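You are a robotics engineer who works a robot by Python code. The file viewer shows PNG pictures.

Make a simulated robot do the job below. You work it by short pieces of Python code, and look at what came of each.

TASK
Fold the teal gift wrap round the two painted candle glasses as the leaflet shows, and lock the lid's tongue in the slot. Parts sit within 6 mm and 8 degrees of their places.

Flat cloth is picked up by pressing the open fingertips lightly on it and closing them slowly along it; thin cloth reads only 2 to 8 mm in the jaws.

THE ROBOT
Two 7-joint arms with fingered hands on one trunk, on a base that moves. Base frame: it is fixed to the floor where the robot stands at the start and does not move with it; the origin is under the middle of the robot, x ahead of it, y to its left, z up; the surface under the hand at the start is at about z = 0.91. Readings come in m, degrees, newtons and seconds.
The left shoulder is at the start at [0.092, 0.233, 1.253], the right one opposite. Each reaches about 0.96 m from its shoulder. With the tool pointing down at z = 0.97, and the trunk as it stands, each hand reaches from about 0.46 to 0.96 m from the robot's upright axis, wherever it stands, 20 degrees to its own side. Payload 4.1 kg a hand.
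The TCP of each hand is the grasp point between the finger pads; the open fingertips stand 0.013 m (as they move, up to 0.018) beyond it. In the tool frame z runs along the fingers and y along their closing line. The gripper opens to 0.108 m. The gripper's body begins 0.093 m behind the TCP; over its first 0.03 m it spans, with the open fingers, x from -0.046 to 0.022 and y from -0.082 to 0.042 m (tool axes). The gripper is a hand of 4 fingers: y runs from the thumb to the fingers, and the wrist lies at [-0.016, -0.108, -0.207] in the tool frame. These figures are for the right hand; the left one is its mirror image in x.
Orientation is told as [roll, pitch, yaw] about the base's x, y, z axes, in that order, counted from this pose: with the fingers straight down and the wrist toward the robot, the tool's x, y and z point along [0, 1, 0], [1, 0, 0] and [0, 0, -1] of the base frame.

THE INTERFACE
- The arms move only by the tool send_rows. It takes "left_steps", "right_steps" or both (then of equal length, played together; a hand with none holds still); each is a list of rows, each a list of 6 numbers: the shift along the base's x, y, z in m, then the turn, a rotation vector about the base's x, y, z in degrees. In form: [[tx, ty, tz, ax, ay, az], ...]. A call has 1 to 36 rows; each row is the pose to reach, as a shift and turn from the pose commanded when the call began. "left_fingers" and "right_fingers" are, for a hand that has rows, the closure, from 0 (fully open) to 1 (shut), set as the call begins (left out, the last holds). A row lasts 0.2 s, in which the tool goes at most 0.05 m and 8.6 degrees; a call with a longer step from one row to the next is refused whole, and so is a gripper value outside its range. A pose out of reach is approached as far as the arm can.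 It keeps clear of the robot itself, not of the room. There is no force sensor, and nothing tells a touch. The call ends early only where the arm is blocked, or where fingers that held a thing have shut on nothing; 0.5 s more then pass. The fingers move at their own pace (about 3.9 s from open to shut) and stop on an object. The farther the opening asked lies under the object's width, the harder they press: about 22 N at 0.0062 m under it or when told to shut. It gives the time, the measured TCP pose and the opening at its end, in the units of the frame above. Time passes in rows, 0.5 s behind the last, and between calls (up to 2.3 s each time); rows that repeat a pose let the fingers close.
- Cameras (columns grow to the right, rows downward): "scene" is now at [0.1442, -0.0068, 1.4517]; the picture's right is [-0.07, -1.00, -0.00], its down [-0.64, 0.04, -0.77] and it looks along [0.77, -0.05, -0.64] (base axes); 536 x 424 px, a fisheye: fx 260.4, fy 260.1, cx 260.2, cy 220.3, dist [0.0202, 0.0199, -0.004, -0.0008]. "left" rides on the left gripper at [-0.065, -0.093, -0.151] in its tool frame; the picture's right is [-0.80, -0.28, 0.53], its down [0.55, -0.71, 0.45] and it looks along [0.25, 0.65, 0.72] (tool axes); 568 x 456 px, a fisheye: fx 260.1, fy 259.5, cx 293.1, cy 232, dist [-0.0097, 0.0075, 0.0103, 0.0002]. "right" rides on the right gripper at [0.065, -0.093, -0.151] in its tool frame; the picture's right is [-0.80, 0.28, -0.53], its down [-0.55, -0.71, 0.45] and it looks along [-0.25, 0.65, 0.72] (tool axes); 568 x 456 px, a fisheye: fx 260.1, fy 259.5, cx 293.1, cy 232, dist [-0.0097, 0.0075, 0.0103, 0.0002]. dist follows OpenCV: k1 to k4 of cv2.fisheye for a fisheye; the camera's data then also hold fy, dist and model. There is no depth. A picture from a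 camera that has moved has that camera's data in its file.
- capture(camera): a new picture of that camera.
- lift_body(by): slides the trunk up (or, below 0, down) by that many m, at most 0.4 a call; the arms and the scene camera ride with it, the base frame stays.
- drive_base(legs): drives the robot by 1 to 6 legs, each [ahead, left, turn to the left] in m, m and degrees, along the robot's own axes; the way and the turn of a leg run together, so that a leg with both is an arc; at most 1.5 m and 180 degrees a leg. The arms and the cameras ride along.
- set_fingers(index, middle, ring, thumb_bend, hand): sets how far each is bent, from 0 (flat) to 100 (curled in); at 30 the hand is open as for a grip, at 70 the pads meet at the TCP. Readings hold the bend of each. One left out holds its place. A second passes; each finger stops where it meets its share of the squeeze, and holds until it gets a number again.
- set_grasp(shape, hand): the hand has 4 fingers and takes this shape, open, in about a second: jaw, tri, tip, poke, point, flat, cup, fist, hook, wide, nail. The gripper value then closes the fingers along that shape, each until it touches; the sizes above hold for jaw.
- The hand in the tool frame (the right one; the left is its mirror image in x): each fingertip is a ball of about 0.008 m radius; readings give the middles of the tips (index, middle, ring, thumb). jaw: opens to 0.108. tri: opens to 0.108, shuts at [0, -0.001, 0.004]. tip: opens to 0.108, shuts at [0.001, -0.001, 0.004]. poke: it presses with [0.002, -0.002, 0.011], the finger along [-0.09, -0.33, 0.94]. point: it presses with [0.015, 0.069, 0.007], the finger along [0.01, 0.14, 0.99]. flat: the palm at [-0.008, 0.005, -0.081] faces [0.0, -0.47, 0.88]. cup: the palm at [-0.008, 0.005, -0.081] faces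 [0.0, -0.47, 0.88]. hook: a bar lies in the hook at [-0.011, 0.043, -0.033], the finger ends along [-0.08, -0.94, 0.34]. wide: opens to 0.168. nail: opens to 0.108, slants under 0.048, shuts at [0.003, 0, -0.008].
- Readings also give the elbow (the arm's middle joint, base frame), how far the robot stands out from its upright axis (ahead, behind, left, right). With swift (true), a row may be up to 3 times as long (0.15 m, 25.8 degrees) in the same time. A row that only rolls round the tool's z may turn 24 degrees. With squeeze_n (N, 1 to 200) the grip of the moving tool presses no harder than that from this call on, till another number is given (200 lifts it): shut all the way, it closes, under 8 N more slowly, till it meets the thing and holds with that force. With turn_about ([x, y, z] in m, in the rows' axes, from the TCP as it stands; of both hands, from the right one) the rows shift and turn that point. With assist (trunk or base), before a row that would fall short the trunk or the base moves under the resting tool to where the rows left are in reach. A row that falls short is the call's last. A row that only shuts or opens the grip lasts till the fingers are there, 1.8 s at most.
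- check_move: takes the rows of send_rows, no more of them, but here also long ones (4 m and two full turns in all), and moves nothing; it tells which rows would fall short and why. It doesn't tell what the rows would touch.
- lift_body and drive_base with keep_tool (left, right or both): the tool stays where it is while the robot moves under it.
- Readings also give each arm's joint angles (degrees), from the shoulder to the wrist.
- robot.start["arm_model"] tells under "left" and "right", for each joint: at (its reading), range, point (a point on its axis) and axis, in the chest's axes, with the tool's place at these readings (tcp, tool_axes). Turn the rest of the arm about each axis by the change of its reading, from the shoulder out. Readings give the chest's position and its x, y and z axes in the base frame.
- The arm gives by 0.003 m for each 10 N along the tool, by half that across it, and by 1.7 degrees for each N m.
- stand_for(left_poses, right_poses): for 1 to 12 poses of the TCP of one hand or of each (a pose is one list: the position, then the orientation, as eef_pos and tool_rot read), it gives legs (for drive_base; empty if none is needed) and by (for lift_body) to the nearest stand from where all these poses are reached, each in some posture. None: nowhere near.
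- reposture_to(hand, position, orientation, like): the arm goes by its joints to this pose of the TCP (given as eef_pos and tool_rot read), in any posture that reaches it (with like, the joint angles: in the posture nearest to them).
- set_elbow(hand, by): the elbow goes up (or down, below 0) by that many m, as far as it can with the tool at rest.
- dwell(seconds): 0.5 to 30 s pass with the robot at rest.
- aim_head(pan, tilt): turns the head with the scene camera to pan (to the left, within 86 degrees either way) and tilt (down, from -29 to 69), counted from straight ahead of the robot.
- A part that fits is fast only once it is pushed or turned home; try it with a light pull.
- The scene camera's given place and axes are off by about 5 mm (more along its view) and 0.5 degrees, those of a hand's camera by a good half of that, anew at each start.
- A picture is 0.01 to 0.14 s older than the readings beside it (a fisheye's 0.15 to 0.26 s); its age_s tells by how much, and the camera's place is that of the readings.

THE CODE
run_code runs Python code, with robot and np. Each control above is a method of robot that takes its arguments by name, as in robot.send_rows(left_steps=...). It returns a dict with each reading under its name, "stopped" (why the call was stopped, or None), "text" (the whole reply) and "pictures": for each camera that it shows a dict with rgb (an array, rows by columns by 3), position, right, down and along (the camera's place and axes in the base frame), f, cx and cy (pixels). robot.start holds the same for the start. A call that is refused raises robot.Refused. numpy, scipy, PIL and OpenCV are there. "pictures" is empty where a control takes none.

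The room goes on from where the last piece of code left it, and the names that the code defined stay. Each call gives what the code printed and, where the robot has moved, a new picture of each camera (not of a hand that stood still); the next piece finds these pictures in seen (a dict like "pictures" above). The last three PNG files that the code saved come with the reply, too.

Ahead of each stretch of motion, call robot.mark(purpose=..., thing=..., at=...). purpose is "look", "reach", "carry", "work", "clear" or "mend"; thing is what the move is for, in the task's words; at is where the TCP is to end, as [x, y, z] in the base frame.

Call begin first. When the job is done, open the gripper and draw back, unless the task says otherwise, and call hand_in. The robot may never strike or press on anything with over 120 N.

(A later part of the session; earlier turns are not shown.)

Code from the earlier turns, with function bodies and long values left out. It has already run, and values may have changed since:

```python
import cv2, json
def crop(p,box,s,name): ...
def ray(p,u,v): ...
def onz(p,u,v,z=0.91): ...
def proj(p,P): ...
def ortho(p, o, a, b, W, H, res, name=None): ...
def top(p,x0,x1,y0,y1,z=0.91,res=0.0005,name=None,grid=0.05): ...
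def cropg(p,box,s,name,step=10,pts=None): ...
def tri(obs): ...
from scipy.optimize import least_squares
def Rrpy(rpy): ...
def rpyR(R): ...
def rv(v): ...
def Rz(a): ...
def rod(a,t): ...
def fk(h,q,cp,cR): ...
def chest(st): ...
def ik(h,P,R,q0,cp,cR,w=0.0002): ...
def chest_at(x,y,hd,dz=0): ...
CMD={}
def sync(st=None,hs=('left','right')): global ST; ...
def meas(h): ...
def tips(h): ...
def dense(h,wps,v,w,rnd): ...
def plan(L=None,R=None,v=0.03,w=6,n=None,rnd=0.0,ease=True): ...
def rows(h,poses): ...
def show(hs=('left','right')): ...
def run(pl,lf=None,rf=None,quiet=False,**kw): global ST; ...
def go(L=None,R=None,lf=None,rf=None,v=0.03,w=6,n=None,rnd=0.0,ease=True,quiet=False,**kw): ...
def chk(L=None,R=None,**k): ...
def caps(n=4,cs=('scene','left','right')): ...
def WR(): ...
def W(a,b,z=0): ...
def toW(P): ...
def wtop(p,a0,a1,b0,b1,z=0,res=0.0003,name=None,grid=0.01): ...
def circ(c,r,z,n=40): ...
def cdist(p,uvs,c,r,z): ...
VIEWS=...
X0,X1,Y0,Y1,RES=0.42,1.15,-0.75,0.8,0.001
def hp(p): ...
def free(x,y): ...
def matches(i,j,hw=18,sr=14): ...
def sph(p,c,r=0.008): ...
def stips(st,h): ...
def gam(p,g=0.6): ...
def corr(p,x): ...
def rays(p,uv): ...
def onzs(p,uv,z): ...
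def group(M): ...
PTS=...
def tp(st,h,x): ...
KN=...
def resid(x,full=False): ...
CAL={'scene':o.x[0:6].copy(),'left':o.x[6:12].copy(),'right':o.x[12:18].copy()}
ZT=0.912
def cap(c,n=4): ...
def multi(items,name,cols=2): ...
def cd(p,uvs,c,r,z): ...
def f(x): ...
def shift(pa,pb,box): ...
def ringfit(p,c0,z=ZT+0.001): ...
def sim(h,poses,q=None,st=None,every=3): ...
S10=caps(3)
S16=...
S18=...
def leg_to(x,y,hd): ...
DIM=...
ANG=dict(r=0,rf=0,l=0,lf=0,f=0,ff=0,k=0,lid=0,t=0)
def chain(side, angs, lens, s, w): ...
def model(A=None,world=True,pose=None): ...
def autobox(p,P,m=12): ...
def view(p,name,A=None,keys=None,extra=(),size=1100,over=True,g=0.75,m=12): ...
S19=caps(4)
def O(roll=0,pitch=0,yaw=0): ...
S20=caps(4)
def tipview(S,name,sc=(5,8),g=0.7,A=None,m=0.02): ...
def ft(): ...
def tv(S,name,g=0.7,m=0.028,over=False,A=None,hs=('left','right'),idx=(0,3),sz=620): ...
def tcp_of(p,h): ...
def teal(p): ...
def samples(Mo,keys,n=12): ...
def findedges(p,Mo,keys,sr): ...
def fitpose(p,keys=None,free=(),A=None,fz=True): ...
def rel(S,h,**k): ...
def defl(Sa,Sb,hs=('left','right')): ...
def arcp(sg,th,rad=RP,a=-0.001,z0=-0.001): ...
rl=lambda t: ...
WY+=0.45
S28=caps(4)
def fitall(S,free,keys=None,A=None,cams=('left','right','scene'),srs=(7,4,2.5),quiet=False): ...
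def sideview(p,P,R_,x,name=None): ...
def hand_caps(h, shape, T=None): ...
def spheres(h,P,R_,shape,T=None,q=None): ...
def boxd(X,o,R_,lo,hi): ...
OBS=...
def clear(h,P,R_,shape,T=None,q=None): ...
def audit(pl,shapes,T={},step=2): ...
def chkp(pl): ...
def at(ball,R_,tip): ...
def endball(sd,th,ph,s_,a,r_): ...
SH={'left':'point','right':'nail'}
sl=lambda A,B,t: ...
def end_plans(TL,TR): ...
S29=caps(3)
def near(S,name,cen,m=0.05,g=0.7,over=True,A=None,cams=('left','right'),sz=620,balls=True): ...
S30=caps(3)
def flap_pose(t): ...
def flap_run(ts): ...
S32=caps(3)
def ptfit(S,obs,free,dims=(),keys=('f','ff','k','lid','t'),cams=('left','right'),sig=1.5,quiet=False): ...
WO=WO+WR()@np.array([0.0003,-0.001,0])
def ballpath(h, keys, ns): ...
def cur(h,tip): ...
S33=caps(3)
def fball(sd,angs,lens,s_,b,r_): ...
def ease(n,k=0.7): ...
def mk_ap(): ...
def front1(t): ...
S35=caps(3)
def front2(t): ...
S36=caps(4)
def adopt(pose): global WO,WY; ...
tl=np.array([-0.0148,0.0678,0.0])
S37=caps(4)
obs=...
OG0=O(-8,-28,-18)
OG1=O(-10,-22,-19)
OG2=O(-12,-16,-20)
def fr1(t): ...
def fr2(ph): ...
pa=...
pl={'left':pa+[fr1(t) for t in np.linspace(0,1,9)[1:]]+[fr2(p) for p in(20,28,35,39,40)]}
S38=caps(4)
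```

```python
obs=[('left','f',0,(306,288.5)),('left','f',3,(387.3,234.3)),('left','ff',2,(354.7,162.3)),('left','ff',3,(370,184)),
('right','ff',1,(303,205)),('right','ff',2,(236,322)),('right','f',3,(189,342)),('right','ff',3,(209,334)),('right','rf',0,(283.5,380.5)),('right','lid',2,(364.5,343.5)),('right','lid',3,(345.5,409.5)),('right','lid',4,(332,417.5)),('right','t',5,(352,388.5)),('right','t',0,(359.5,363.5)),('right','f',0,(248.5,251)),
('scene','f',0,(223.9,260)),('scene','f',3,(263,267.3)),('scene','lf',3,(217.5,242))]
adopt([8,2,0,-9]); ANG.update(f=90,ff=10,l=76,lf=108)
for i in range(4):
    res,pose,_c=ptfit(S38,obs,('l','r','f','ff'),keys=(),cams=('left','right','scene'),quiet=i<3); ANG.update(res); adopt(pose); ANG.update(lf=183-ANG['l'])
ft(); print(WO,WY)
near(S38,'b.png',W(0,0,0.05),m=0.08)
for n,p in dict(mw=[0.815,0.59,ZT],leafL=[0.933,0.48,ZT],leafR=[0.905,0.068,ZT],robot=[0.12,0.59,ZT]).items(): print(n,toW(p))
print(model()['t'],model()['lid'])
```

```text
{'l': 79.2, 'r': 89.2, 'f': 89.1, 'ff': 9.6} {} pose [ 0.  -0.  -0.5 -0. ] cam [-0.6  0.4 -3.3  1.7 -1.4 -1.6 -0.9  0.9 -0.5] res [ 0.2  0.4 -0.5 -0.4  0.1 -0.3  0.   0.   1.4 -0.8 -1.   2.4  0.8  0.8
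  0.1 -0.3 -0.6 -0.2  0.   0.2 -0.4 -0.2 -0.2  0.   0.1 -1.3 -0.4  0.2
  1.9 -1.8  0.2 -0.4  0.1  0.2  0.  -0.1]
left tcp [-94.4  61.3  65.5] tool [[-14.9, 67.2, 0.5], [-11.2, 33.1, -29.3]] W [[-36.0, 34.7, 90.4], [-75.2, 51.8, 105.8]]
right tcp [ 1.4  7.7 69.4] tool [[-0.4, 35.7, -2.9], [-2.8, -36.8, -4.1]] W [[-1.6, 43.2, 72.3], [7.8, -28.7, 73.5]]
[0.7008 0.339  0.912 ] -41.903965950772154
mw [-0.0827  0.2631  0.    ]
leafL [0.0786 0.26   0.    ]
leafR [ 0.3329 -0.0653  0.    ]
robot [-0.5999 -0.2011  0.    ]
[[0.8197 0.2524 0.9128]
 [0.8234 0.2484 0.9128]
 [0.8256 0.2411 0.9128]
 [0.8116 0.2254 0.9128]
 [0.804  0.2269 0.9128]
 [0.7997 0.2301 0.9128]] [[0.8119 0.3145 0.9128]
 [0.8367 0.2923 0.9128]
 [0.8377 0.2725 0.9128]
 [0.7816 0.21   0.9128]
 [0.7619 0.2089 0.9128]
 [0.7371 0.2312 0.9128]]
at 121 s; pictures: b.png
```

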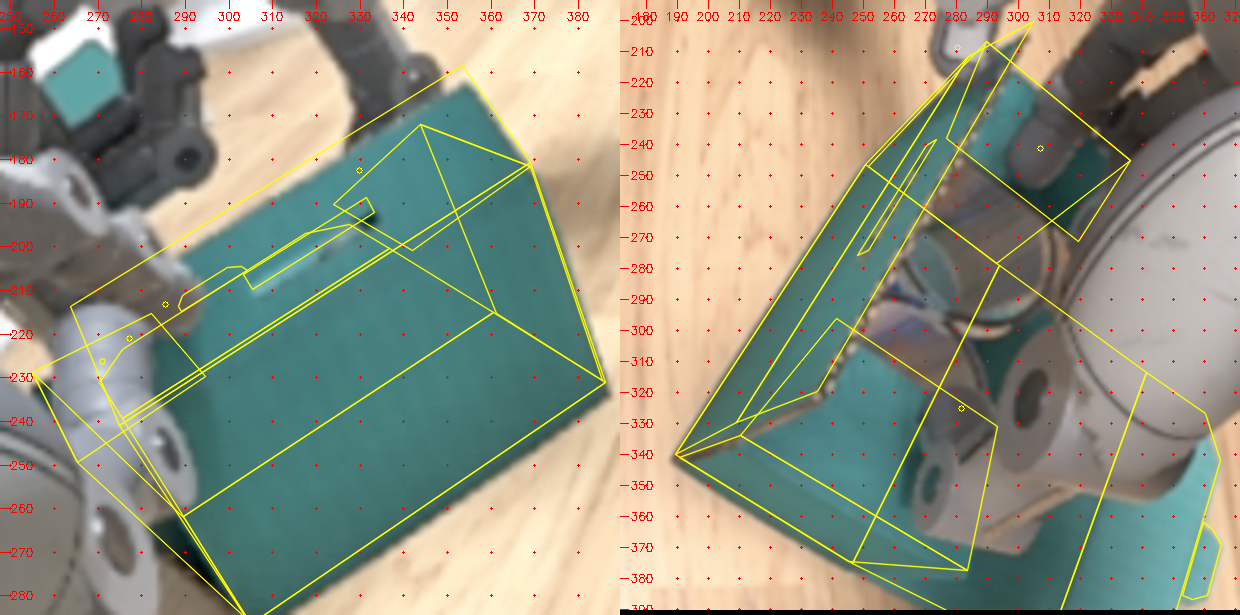

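```python
import time; t_=time.time()
NEW=[(c,S[c]['raw']) for S,cs in((S10,['right']),(S16,['right']),(S18,['left','right']),(S19,['left','right','scene']),(S20,['left','right']),(S28,['left','right']),(S29,['left','right']),(S30,['left','right']),(S32,['left','right']),(S33,['right']),(S35,['left']),(S36,['left']),(S37,['left','right']),(S38,['left','scene'])) for c in cs]
VIEWS=VIEWS[:12]+NEW
def hp(p):
    im=top(p,X0,X1,Y0,Y1,z=0.911,res=RES,grid=0).astype(np.float32)
    g=np.log(im[...,1]+im[...,2]+10); h=cv2.GaussianBlur(g,(0,0),1.3)-cv2.GaussianBlur(g,(0,0),4)
    wood=((im[...,0]>1.12*im[...,2])&(im[...,0]>70)).astype(np.uint8); wood=cv2.erode(wood,np.ones((41,41),np.uint8))
    return h,wood
VCc=[corr(p,CAL[c]) for c,p in VIEWS]; HP=[hp(p) for p in VCc]
GRID=[(r_,c_) for r_ in range(40,HP[0][0].shape[0]-40,18) for c_ in range(40,HP[0][0].shape[1]-40,18) if free(X1-r_*RES,Y1-c_*RES) and (X1-r_*RES)*0.986-(Y1-c_*RES)*0.165>0.555]
def matches(i,j,hw=18,sr=9):
    out=[]; A,B=HP[i][0],HP[j][0]
    for r_,c_ in GRID:
        if not(HP[i][1][r_,c_] and HP[j][1][r_,c_]): continue
        x,y=X1-r_*RES,Y1-c_*RES
        m=cv2.matchTemplate(B[r_-hw-sr:r_+hw+sr+1,c_-hw-sr:c_+hw+sr+1],A[r_-hw:r_+hw+1,c_-hw:c_+hw+1],cv2.TM_CCOEFF_NORMED)
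        a,b=np.unravel_index(m.argmax(),m.shape)
        if m[a,b]<0.72 or min(a,b)<1 or max(a,b)>=2*sr: continue
        H=-np.array([[m[a+1,b]+m[a-1,b]-2*m[a,b],(m[a+1,b+1]+m[a-1,b-1]-m[a+1,b-1]-m[a-1,b+1])/4],[0,m[a,b+1]+m[a,b-1]-2*m[a,b]]]); H[1,0]=H[0,1]
        if np.linalg.eigvalsh(H)[0]<0.02: continue
        d=np.linalg.solve(H,[(m[a+1,b]-m[a-1,b])/2,(m[a,b+1]-m[a,b-1])/2])
        out.append((i,j,proj(VCc[i],[x,y,0.911]),proj(VCc[j],[x-(a-sr+d[0])*RES,y-(b-sr+d[1])*RES,0.911])))
    return out
M=[]
for i in range(len(VIEWS)):
    for j in range(i+1,len(VIEWS)):
        if np.linalg.norm(VCc[i]['position']-VCc[j]['position'])>0.04: M+=matches(i,j)
cnt=np.bincount([m[0] for m in M]+[m[1] for m in M],minlength=len(VIEWS)); print(len(M),cnt,time.time()-t_)
I_=np.array([m[0] for m in M]);J_=np.array([m[1] for m in M])
def camray(p,uv): return rays({**p,'right':[1,0,0],'down':[0,1,0],'along':[0,0,1]},uv)
DA=np.array([camray(VIEWS[m[0]][1],[m[2]])[0] for m in M]); DB=np.array([camray(VIEWS[m[1]][1],[m[3]])[0] for m in M])
WT=np.sqrt(40/np.maximum(40,np.minimum(cnt[I_],cnt[J_])))
def resid(x):
    C={'scene':x[0:6],'left':x[6:12],'right':x[12:18]}; z=x[18]
    V=[corr(corr(p,C[c]),x[19+6*k:25+6*k]) for k,(c,p) in enumerate(VIEWS)]
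    Rs=np.array([[v['right'],v['down'],v['along']] for v in V]); Ps=np.array([v['position'] for v in V])
    da=np.einsum('ni,nij->nj',DA,Rs[I_]); db=np.einsum('ni,nij->nj',DB,Rs[J_])
    e=((Ps[I_]+da*((z-Ps[I_,2])/da[:,2])[:,None])-(Ps[J_]+db*((z-Ps[J_,2])/db[:,2])[:,None]))[:,:2]/0.0007
    e=e/(1+(e**2).sum(1,keepdims=True)/2)**0.4
    out=[(e*WT[:,None]).ravel()]
    for ob in PTS:
        X,_=tri([(V[i],u,v) for i,u,v in ob]); out+=[(proj(V[i],X)-[u,v])/0.4 for i,u,v in ob]
    for i,X,uv in KN: out.append((proj(corr(VIEWS[i][1],C[VIEWS[i][0]]),X)-uv)/1.3)
    out.append(x[:18]/np.r_[[0.005,0.005,0.008],[0.009]*3,([0.003]*3+[0.005]*3)*2]); out.append(x[19:]/np.tile([0.001]*3+[0.0015]*3,len(V)))
    return np.concatenate(out)
x0=np.r_[CAL['scene'],CAL['left'],CAL['right'],0.911,np.zeros(6*len(VIEWS))]
o=least_squares(resid,x0,x_scale=0.003,max_nfev=15)
print(o.x[:18].reshape(3,6),o.x[18],np.sqrt(np.diag(np.linalg.inv(o.jac.T@o.jac)))[:19]); print((o.x[19:].reshape(-1,6)*1000).std(0),time.time()-t_)
```

```text
12623 [ 728 1339 1515 1512 1297 1344 1378 1229  875   76   48    0 1347  624
 1182  565 1223  605  452 1026  691 1012  543  348   90  556  546  426
  173  202  446  254  507  563  323  201] 27.863354206085205
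[[-0.0021  0.0025 -0.0051 -0.0005  0.0004  0.0052]
 [ 0.0028 -0.0012 -0.0019  0.0002  0.0021  0.0008]
 [ 0.0009  0.0009  0.0028 -0.      0.0005 -0.0002]] 0.909288587817479 [0.0008 0.0008 0.0008 0.001  0.001  0.0008 0.0004 0.0004 0.0006 0.0006
 0.0007 0.0006 0.0004 0.0004 0.0005 0.0006 0.0007 0.0006 0.0005]
[0.766  0.5593 0.7873 0.8447 0.7987 1.2607] 44.19902038574219
at 121 s; pictures: none, as the robot has not moved
```

```python
CAL={'scene':o.x[0:6].copy(),'left':o.x[6:12].copy(),'right':o.x[12:18].copy()}; ZT=0.9095; WO[2]=ZT
for k in OBS: OBS[k][0][2]=ZT
def recal(S):
    out={}
    for c,p in S.items(): q=corr(p['raw'],CAL[c]); q['raw']=p['raw']; out[c]=q
    return out
S38=recal(S38)
for i in range(3):
    res,pose,_c=ptfit(S38,obs,('l','r','f','ff'),keys=(),cams=('left','right','scene'),quiet=i<2); ANG.update(res); adopt(pose); ANG.update(lf=183-ANG['l'])
ft(); print('edge',toW(model()['ff'][1])*1000,'cmd ball',toW(cur('left',tl)[0])*1000)
def balls(S,h,T): 
    P,R_=tcp_of(S[h],h); return P+R_@np.array(T)
bl=balls(S38,'left',[-0.0149,0.0672,0.0004]); print(toW(bl)*1000)
multi([(gam(S38['right'],0.6),(255,180,325,250),9,[sph(S38['right'],bl,0.007),model()['ff']]),(gam(S38['left'],0.6),(255,180,325,250),9,[sph(S38['left'],bl,0.007),model()['ff']])],'a.png')
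```

```text
{'l': 79.2, 'r': 89.2, 'f': 89.0, 'ff': 9.6} {} pose [ 0.  -0.  -0.3  0. ] cam [-0.2  0.1 -1.5  0.7 -0.5 -1.  -0.5  0.4 -0.3] res [ 0.1  0.5 -0.5 -0.4  0.1 -0.2  0.1  0.1  1.3 -0.7 -1.   2.4  0.8  0.8
  0.1 -0.2 -0.5 -0.2  0.   0.3 -0.4 -0.2 -0.2  0.   0.1 -1.3 -0.4  0.2
  1.9 -1.8  0.2 -0.4 -0.   0.2 -0.   0. ]
left tcp [-96.3  60.4  68. ] tool [[-14.9, 67.2, 0.5], [-11.2, 33.1, -29.3]] W [[-37.8, 33.9, 92.9], [-77.1, 50.9, 108.3]]
right tcp [-0.4  6.9 71.9] tool [[-0.4, 35.7, -2.9], [-2.8, -36.8, -4.1]] W [[-3.5, 42.5, 74.8], [6.1, -29.4, 76.0]]
edge [-25.5068  51.      96.8748] cmd ball [-36.2799  34.7742  93.5742]
[-37.6241  35.3576  94.5046]
at 121 s; pictures: a.png
```

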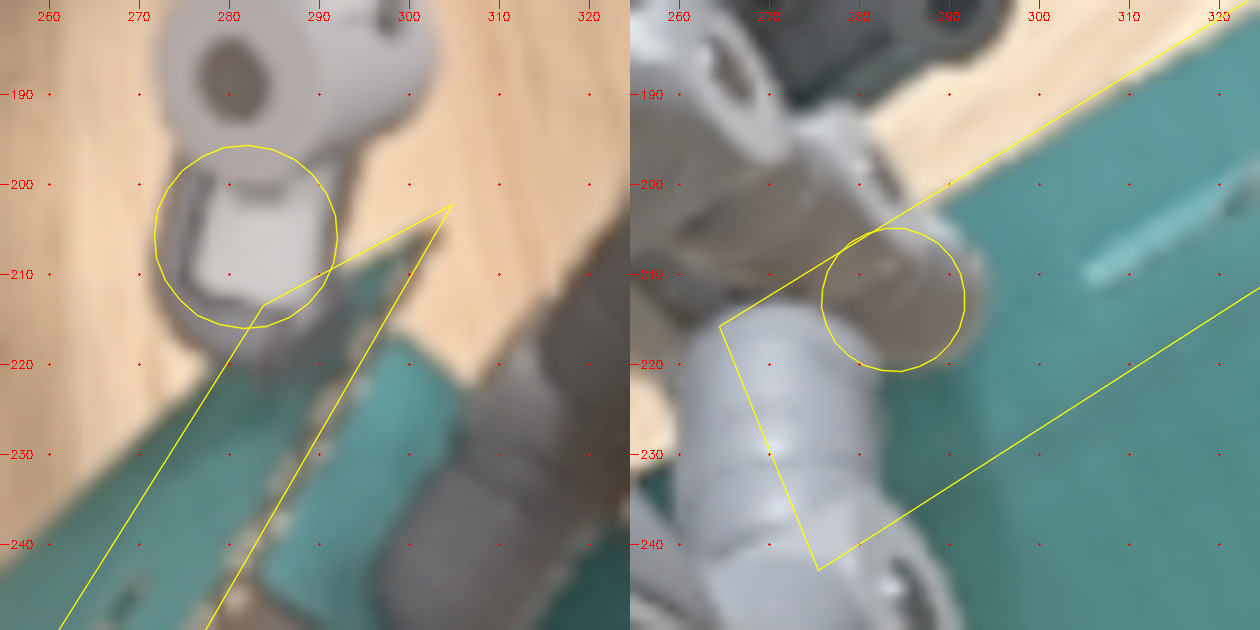

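```python
def mv(h,d,n=3,R=None,tip=None,**kw):
    tip=np.zeros(3) if tip is None else tip; b,R_,_=cur(h,tip)
    ps=[at(b+WR()@np.array(d)*t/1000,R_ if R is None else sl(R_,R,t),tip) for t in ease(n)]
    return run({h:ps},quiet=True,**kw)
robot.mark(purpose='work',thing='edge of the slotted flap',at=list(map(float,CMD['left'][0])))
mv('left',[0,-8,6],4); ft()
S39=caps(3,('left','right'))
def pair(Sa,Sb,boxes,name='a.png',g=0.6,sz=620):
    multi([(gam(S[c],g),b,sz/(b[2]-b[0])) for c,b in boxes for S in(Sa,Sb)],name)
EB=[('right',(250,185,330,255)),('left',(255,180,335,250))]
pair(S38,S39,EB)
print('edge shift',shift(S38['right'],S39['right'],(228,295,255,330)),'base',shift(S38['right'],S39['right'],(300,380,370,425)))
```

```text
left tcp [-96.8  55.6  75.1] tool [[-14.9, 67.2, 0.5], [-11.2, 33.1, -29.3]] W [[-38.4, 29.1, 100.0], [-77.6, 46.1, 115.4]]
right tcp [-0.2  6.8 71.9] tool [[-0.4, 35.7, -2.9], [-3.4, -36.9, -5.0]] W [[-3.4, 42.4, 74.8], [6.8, -29.6, 76.9]]
edge shift (array([-1.23, -1.52]), 0.896) base (array([0.13, 0.12]), 1.0)
at 122 s; pictures: scene, left, a.png
```

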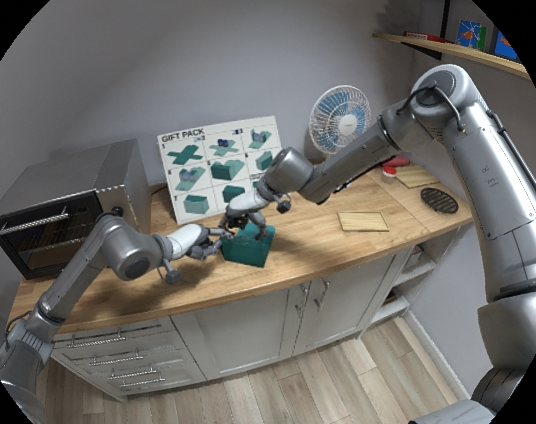

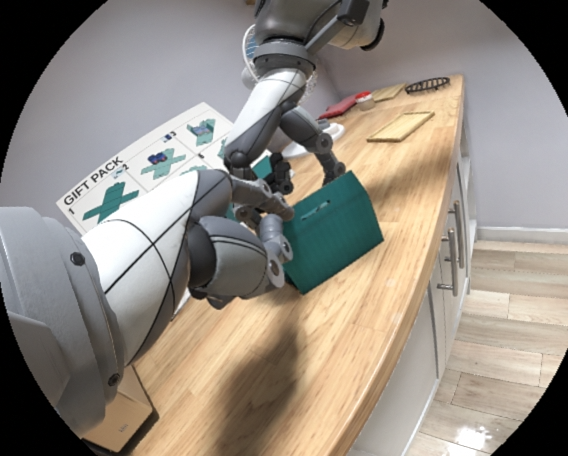

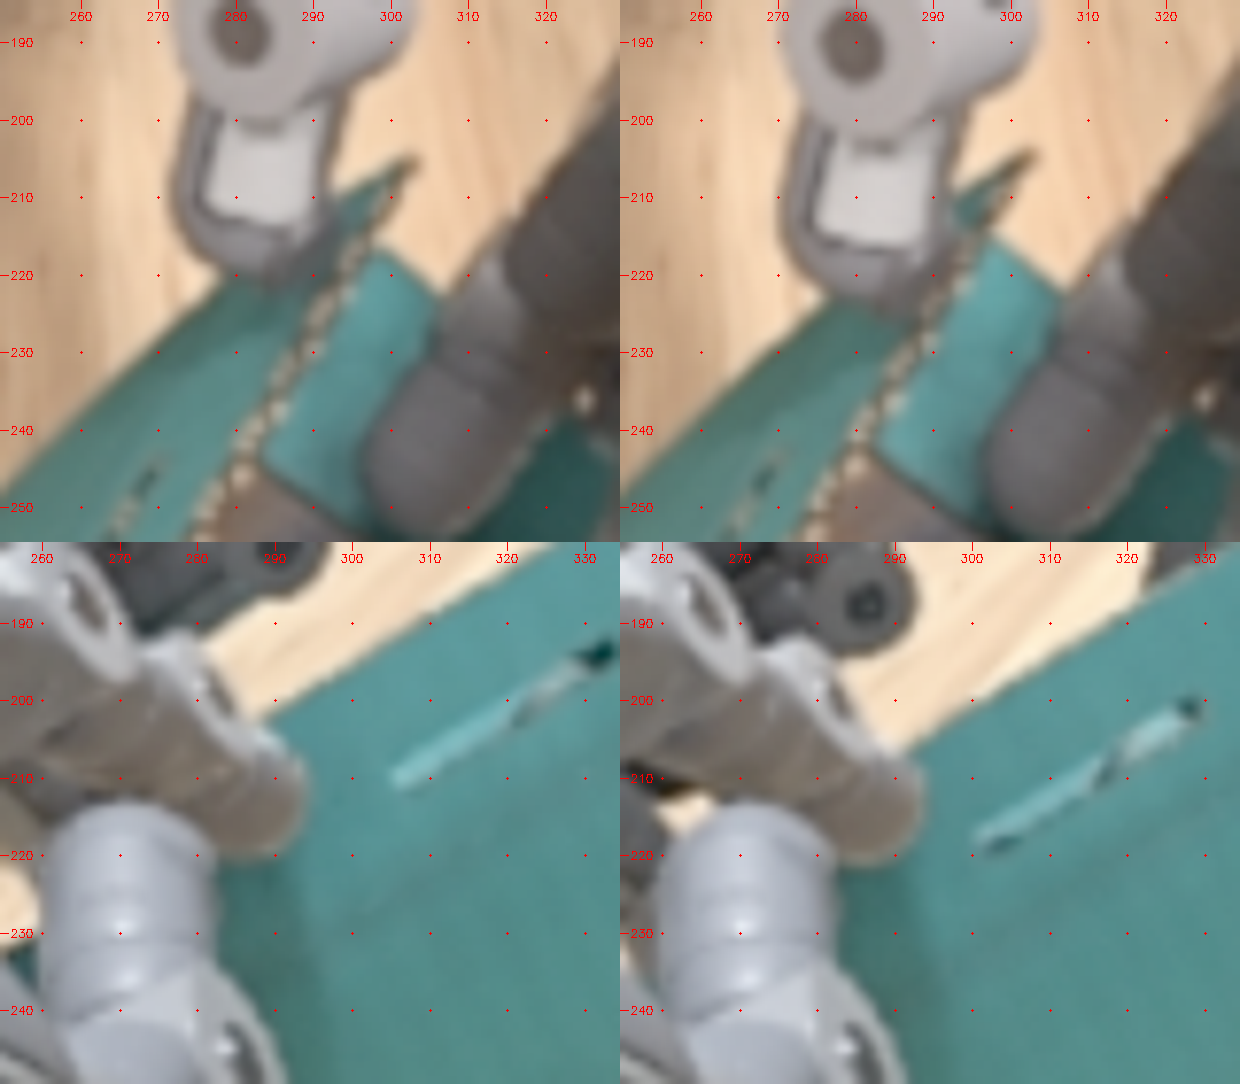

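```python
mv('left',[0,0,2.2],2); ft()
S40=caps(3,('left','right'))
pair(S39,S40,EB)
print('edge shift',shift(S39['right'],S40['right'],(228,295,255,330)))
```

```text
left tcp [-96.   53.5  76.2] tool [[-14.6, 67.8, -1.1], [-11.2, 33.1, -29.3]] W [[-37.4, 27.6, 102.7], [-76.8, 44.0, 116.5]]
right tcp [-0.4  6.8 71.9] tool [[-0.5, 37.0, -1.8], [-3.5, -36.0, -5.3]] W [[-3.6, 43.7, 73.7], [6.7, -28.7, 77.2]]
edge shift (array([-5.16,  2.54]), 0.638)
at 123 s; pictures: scene, a.png
```

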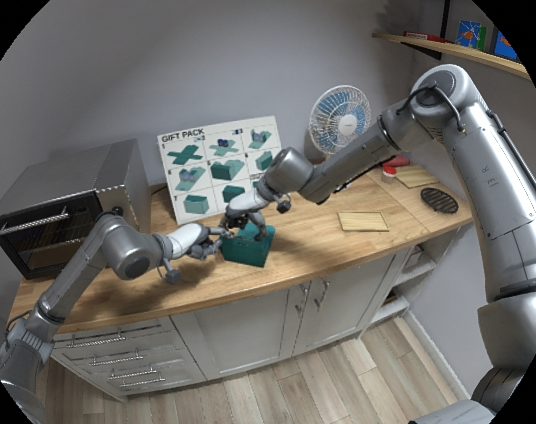

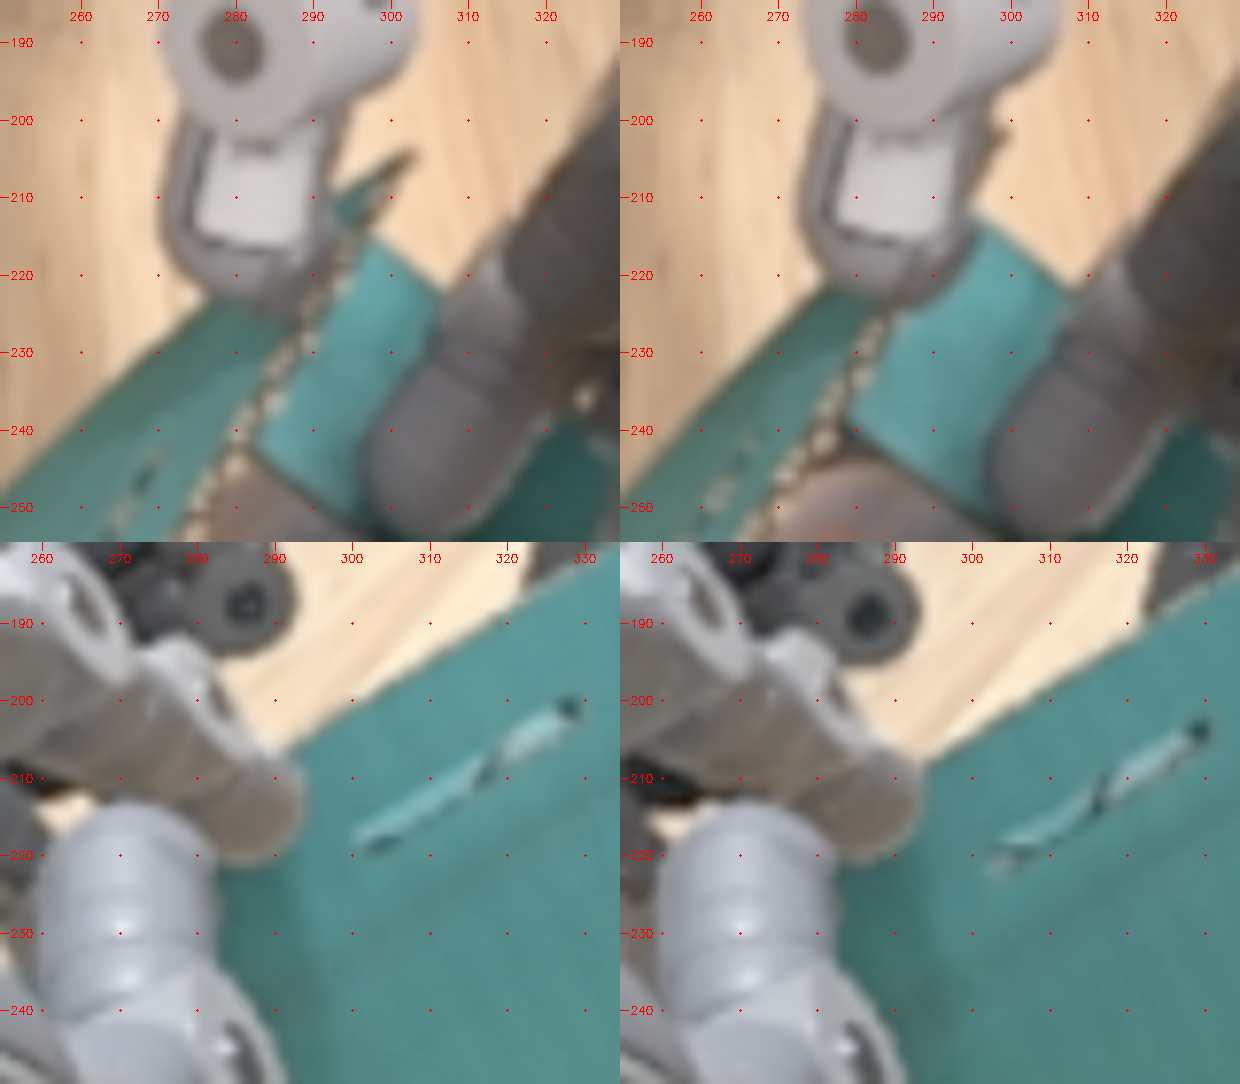

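```python
b0,Rl,_=cur('left',tl)
run({'left':[at(b0+WR()@np.array(d)/1000,Rl,tl) for d in([0.3,0,-0.8],[1,0,-2],[2.2,0,-3.4],[3.8,0,-5],[5,0,-6],[5.3,0,-6.3])]},quiet=True); ft()
S41=caps(3)
print('base',shift(S40['right'],S41['right'],(300,380,370,425)))
pair(S40,S41,[('right',(180,180,380,400)),('left',(255,155,395,305))])
```

```text
left tcp [-90.5  53.1  72.7] tool [[-14.9, 68.8, -1.3], [-11.2, 33.1, -29.3]] W [[-31.2, 27.0, 100.4], [-71.5, 43.9, 113.2]]
right tcp [-0.8  7.1 72. ] tool [[-1.3, 36.2, -3.0], [-3.4, -35.5, -3.5]] W [[-3.1, 43.3, 75.0], [6.1, -27.9, 75.5]]
base (array([-0.01,  0.32]), 1.0)
at 125 s; pictures: scene, left, a.png
```

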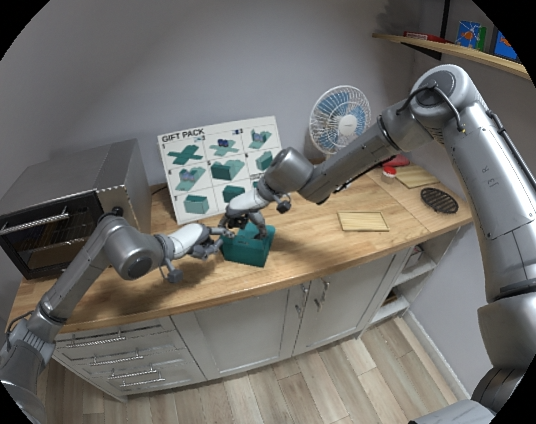

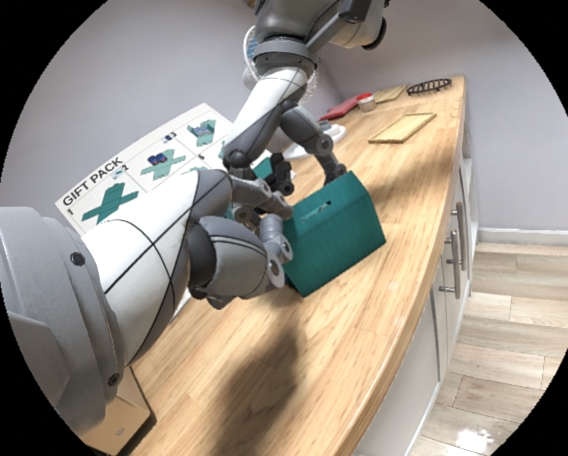

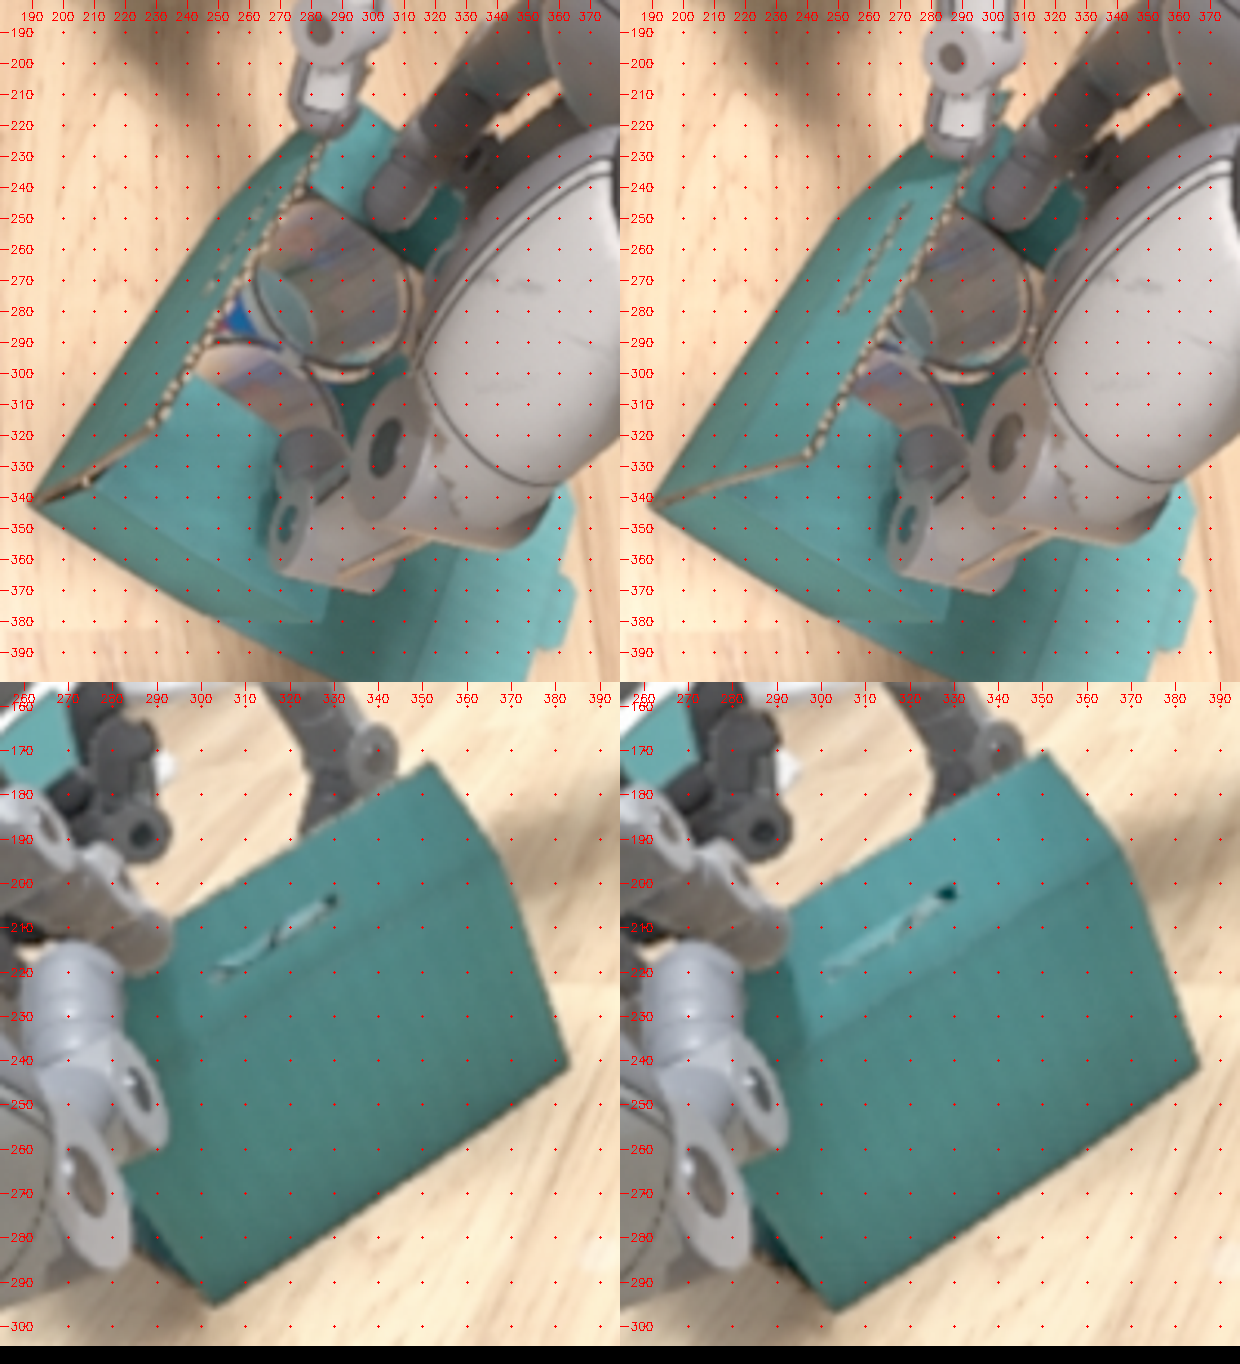

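```python
obs=[('left','f',0,(304,296.3)),('left','f',3,(384.8,241.5)),('left','ff',2,(349.8,170.3)),('left','ff',3,(366.7,190.8)),
('right','ff',1,(306.5,209)),('right','ff',2,(240.5,326.5)),('right','f',3,(189.3,342.3)),('right','rf',0,(284.5,380.5)),('right','lid',2,(364.6,344)),('right','lid',3,(345.6,410)),('right','lid',4,(332.1,418)),('right','t',5,(352.1,389)),('right','t',0,(359.6,364)),('right','f',0,(248.5,251.5))]
ANG.update(ff=20)
for i in range(2):
    res,pose,_c=ptfit(S41,obs,('r','f','ff'),keys=(),quiet=i<1); ANG.update(res); adopt(pose)
ft(); print('edge',toW(model()['ff'][1])*1000,'cmd ball',toW(cur('left',tl)[0])*1000, 'sight',toW(balls(S41,'left',[-0.0149,0.0688,-0.0013]))*1000-_c[0])
ANG.update(l=75,lf=108)
cropg(gam(S41['right'],0.6),(240,180,340,290),9,'a.png',pts=[model(pose=np.r_[_c[1]/1000,0])[k] for k in('lf','ff')])
```

```text
{'r': 89.8, 'f': 90.4, 'ff': 10.9} {} pose [ 0.  -0.  -0.3  0. ] cam [ 0.4  0.1 -2.5 -0.4 -0.1 -1.1] res [-0.9  0.1 -0.2 -0.2  0.9 -0.8  0.   0.7  1.  -1.1 -0.3  2.3  0.8  1.2
 -0.8 -0.3 -0.   0.2 -0.4 -0.2 -0.2 -0.1  0.1 -1.3 -0.4  0.2  2.1 -1.6]
left tcp [-91.8  53.7  72.7] tool [[-14.9, 68.8, -1.3], [-11.2, 33.1, -29.3]] W [[-32.6, 27.6, 100.4], [-72.9, 44.5, 113.2]]
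right tcp [-2.2  7.7 72. ] tool [[-1.3, 36.2, -3.0], [-3.4, -35.5, -3.5]] W [[-4.5, 43.9, 75.0], [4.8, -27.3, 75.5]]
edge [-22.536   51.      96.6555] cmd ball [-32.3621  27.3813  95.4742] sight [-34.1573  28.3422 102.3854]
at 125 s; pictures: a.png
```

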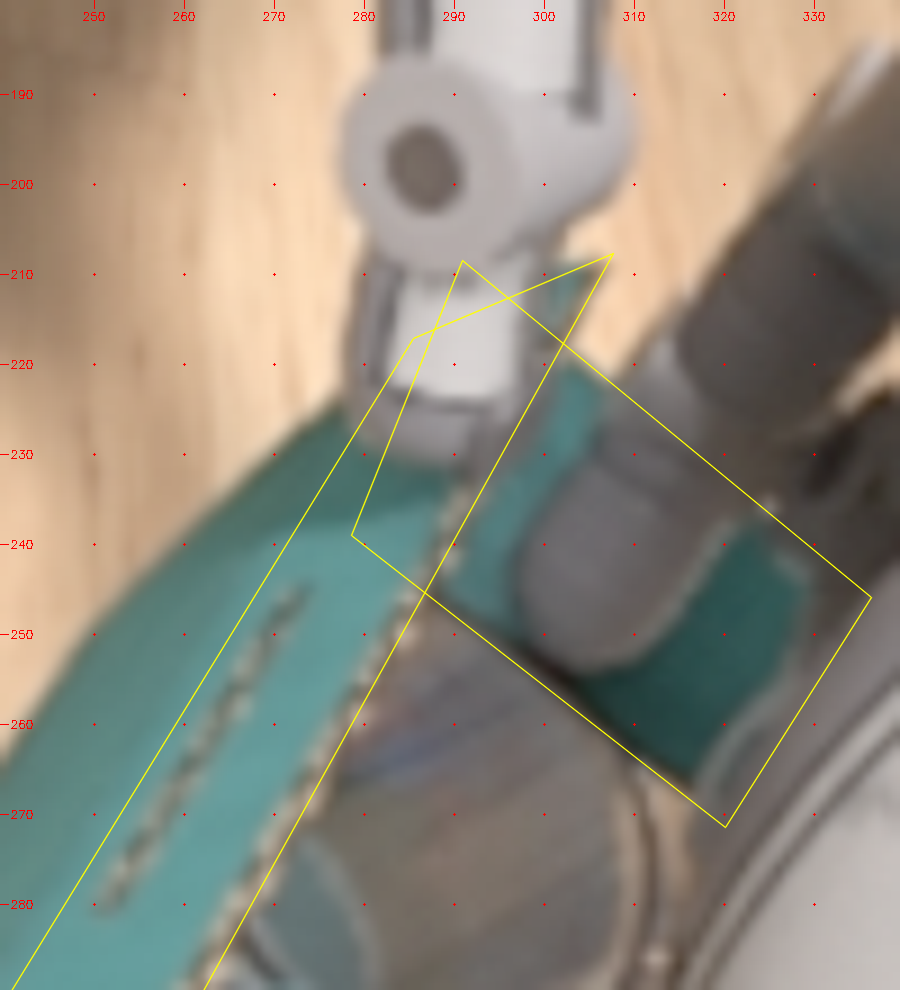

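```python
run({'left':[at(W(a/1000,0.0274,z/1000),Rl,tl) for a,z in[(-31.3,94.3),(-29.7,92.7),(-28,90.8),(-26.7,88.6),(-25.6,86.4),(-25,85),(-24.8,84.5)]]},quiet=True); ft()
S42=caps(3)
print('base',shift(S41['right'],S42['right'],(300,380,370,425)))
ANG.update(f=80,ff=72)
near(S42,'a.png',W(-0.01,0,0.055),m=0.075,over=False);near(S42,'b.png',W(-0.01,0,0.055),m=0.075)
```

```text
left tcp [-85.4  54.2  61. ] tool [[-14.5, 61.8, 0.9], [-11.2, 33.1, -29.3]] W [[-32.0, 29.0, 84.1], [-66.5, 44.9, 101.4]]
right tcp [-1.7  7.  72.1] tool [[-0.1, 36.5, -2.9], [-3.4, -35.5, -3.5]] W [[-5.3, 43.4, 75.0], [5.2, -27.9, 75.6]]
base (array([ 0.19, -0.17]), 1.0)
at 127 s; pictures: scene, left, a.png, b.png
```

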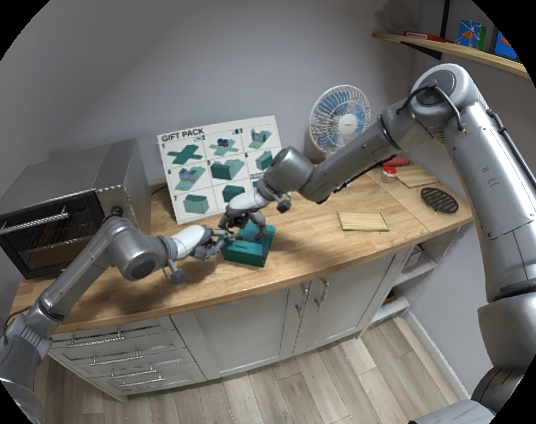

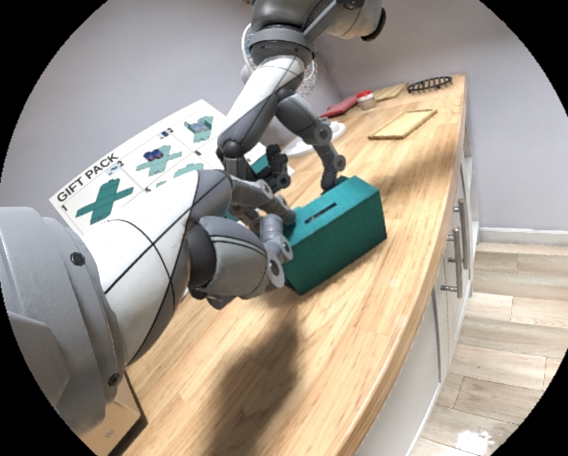

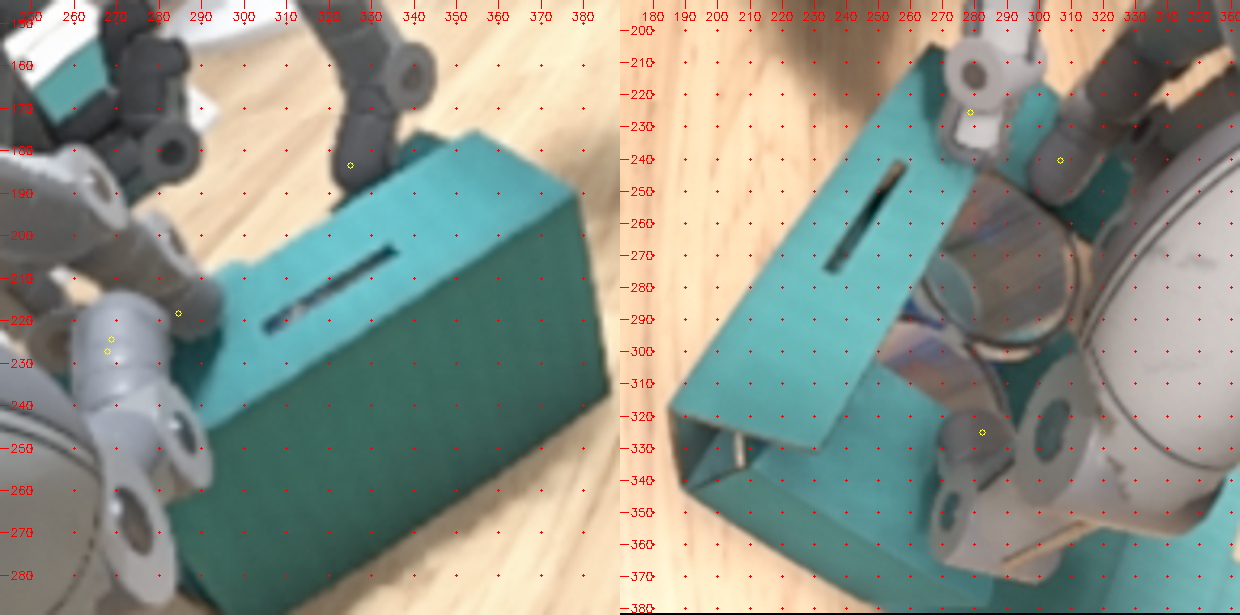

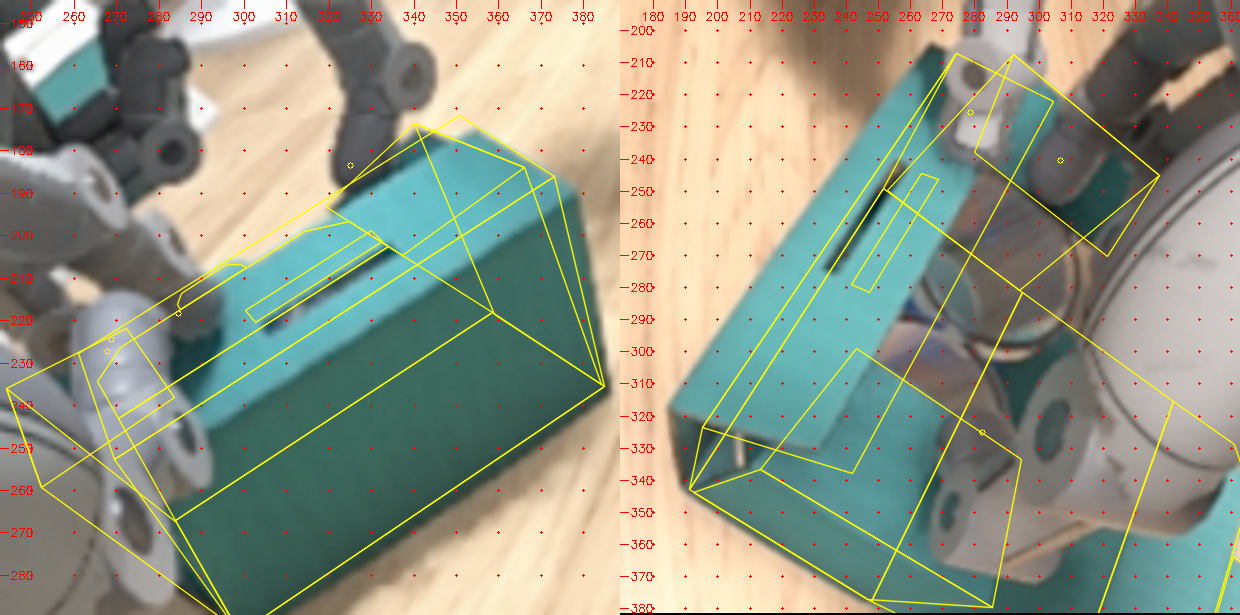

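```python
FIX=[('right','f',3,(189.4,342.4)),('right','rf',0,(284.6,380.4)),('right','lid',2,(364.7,344)),('right','lid',3,(345.7,410)),('right','lid',4,(332.2,418)),('right','t',5,(352.2,389)),('right','t',0,(359.7,364))]
obs=FIX+[('left','f',3,(386.3,237)),('left','ff',2,(354.3,175)),('left','ff',3,(378.3,189.7)),('right','ff',2,(232,330)),('right','ff',3,(185,317)),('right','ff',0,(266.5,204))]
ANG.update(f=74,ff=78)
for i in range(2):
    res,pose,_c=ptfit(S42,obs,('r','f','ff'),dims=('F','FF'),keys=(),quiet=i<1); ANG.update(res); adopt(pose)
ft(); print('edge',toW(model()['ff'][1])*1000,'cmd ball',toW(cur('left',tl)[0])*1000)
mv('left',[6.5,0,-5],5); ft()
S43=caps(3)
print('base',shift(S42['right'],S43['right'],(300,380,370,425)))
near(S43,'a.png',W(-0.01,0,0.055),m=0.07,over=False)
```

```text
{'r': 89.3, 'f': 74.8, 'ff': 74.8} {'F': np.float64(-0.3), 'FF': np.float64(0.7)} pose [-0.   0.  -0.1 -0. ] cam [-0.6  0.3 -0.6  0.6 -0.3 -0.2] res [-0.7 -0.1  0.5 -0.9  0.   0.8  0.6 -0.  -1.  -0.3  0.5  0.2 -0.2 -0.1
 -0.   0.   0.4 -1.3 -0.1  0.2 -0.5  1.5  0.1 -0.   0.6 -0.5]
left tcp [-84.6  53.7  61. ] tool [[-14.5, 61.8, 0.9], [-11.2, 33.1, -29.3]] W [[-31.0, 28.8, 84.1], [-65.6, 44.5, 101.4]]
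right tcp [-0.7  7.  72.1] tool [[-0.1, 36.5, -2.9], [-3.4, -35.5, -3.5]] W [[-4.4, 43.3, 75.0], [6.4, -28.0, 75.6]]
edge [-22.2834  51.      80.9761] cmd ball [-23.8493  27.2067  84.5   ]
left tcp [-77.7  54.2  56.9] tool [[-15.1, 67.8, 0.1], [-11.2, 33.1, -29.3]] W [[-18.8, 28.0, 82.7], [-58.6, 44.9, 97.3]]
right tcp [-0.4  7.2 72. ] tool [[-0.1, 36.4, -3.8], [-2.9, -36.8, -5.3]] W [[-4.1, 43.4, 75.8], [6.3, -29.1, 77.3]]
base (array([-0.14, -0.09]), 1.0)
at 128 s; pictures: scene, left, a.png
```

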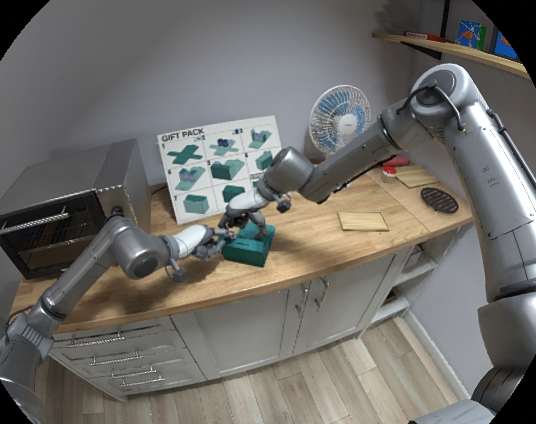

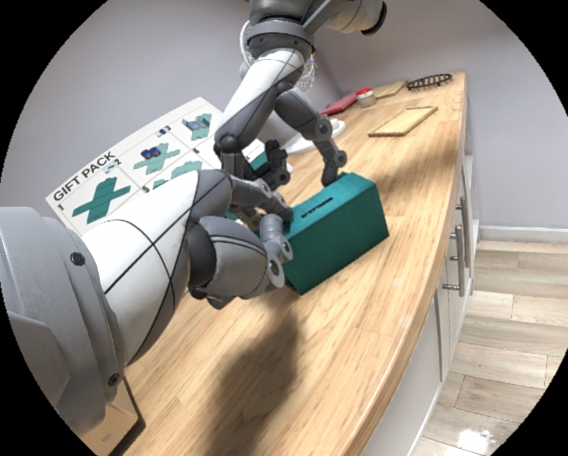

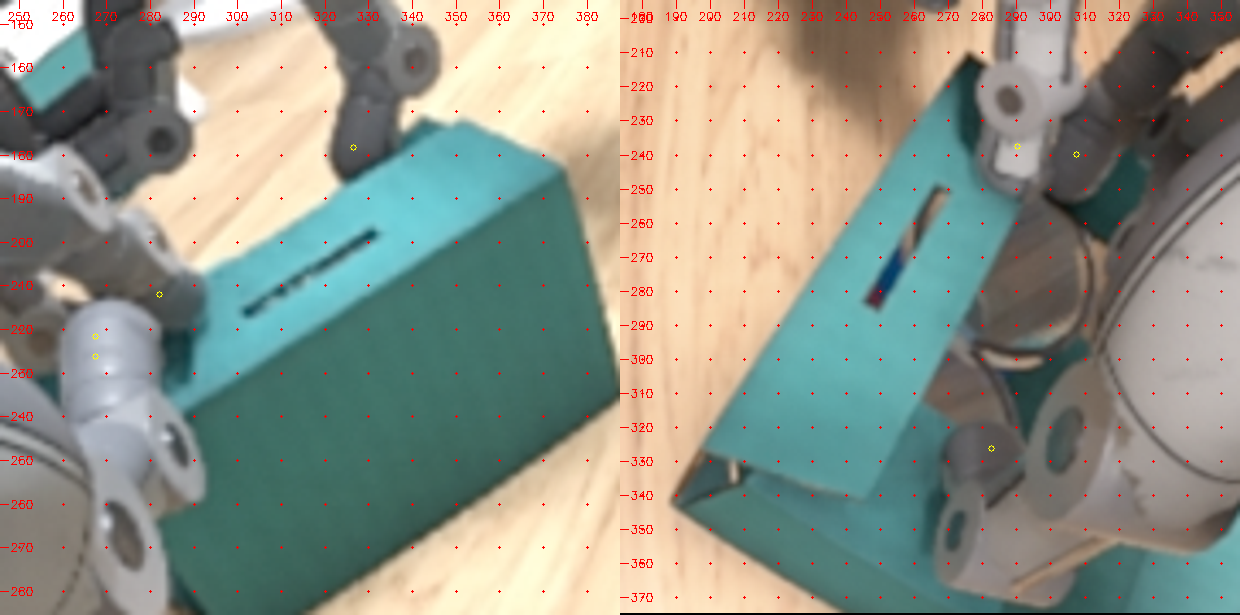

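```python
mv('left',[-1.5,0,-6],4); ft()
S44=caps(3)
print('base',shift(S43['right'],S44['right'],(300,380,370,425)))
near(S44,'a.png',W(-0.01,0,0.055),m=0.07,over=False)
```

```text
left tcp [-78.2  53.4  50.4] tool [[-15.1, 67.8, 0.1], [-11.2, 33.1, -29.3]] W [[-19.3, 27.1, 76.1], [-59.0, 44.1, 90.7]]
right tcp [-0.8  7.3 72. ] tool [[1.9, 36.0, -3.1], [-3.0, -36.5, -4.2]] W [[-6.4, 42.9, 75.1], [6.0, -28.7, 76.2]]
base (array([0.16, 0.18]), 1.0)
at 130 s; pictures: scene, left, a.png
```

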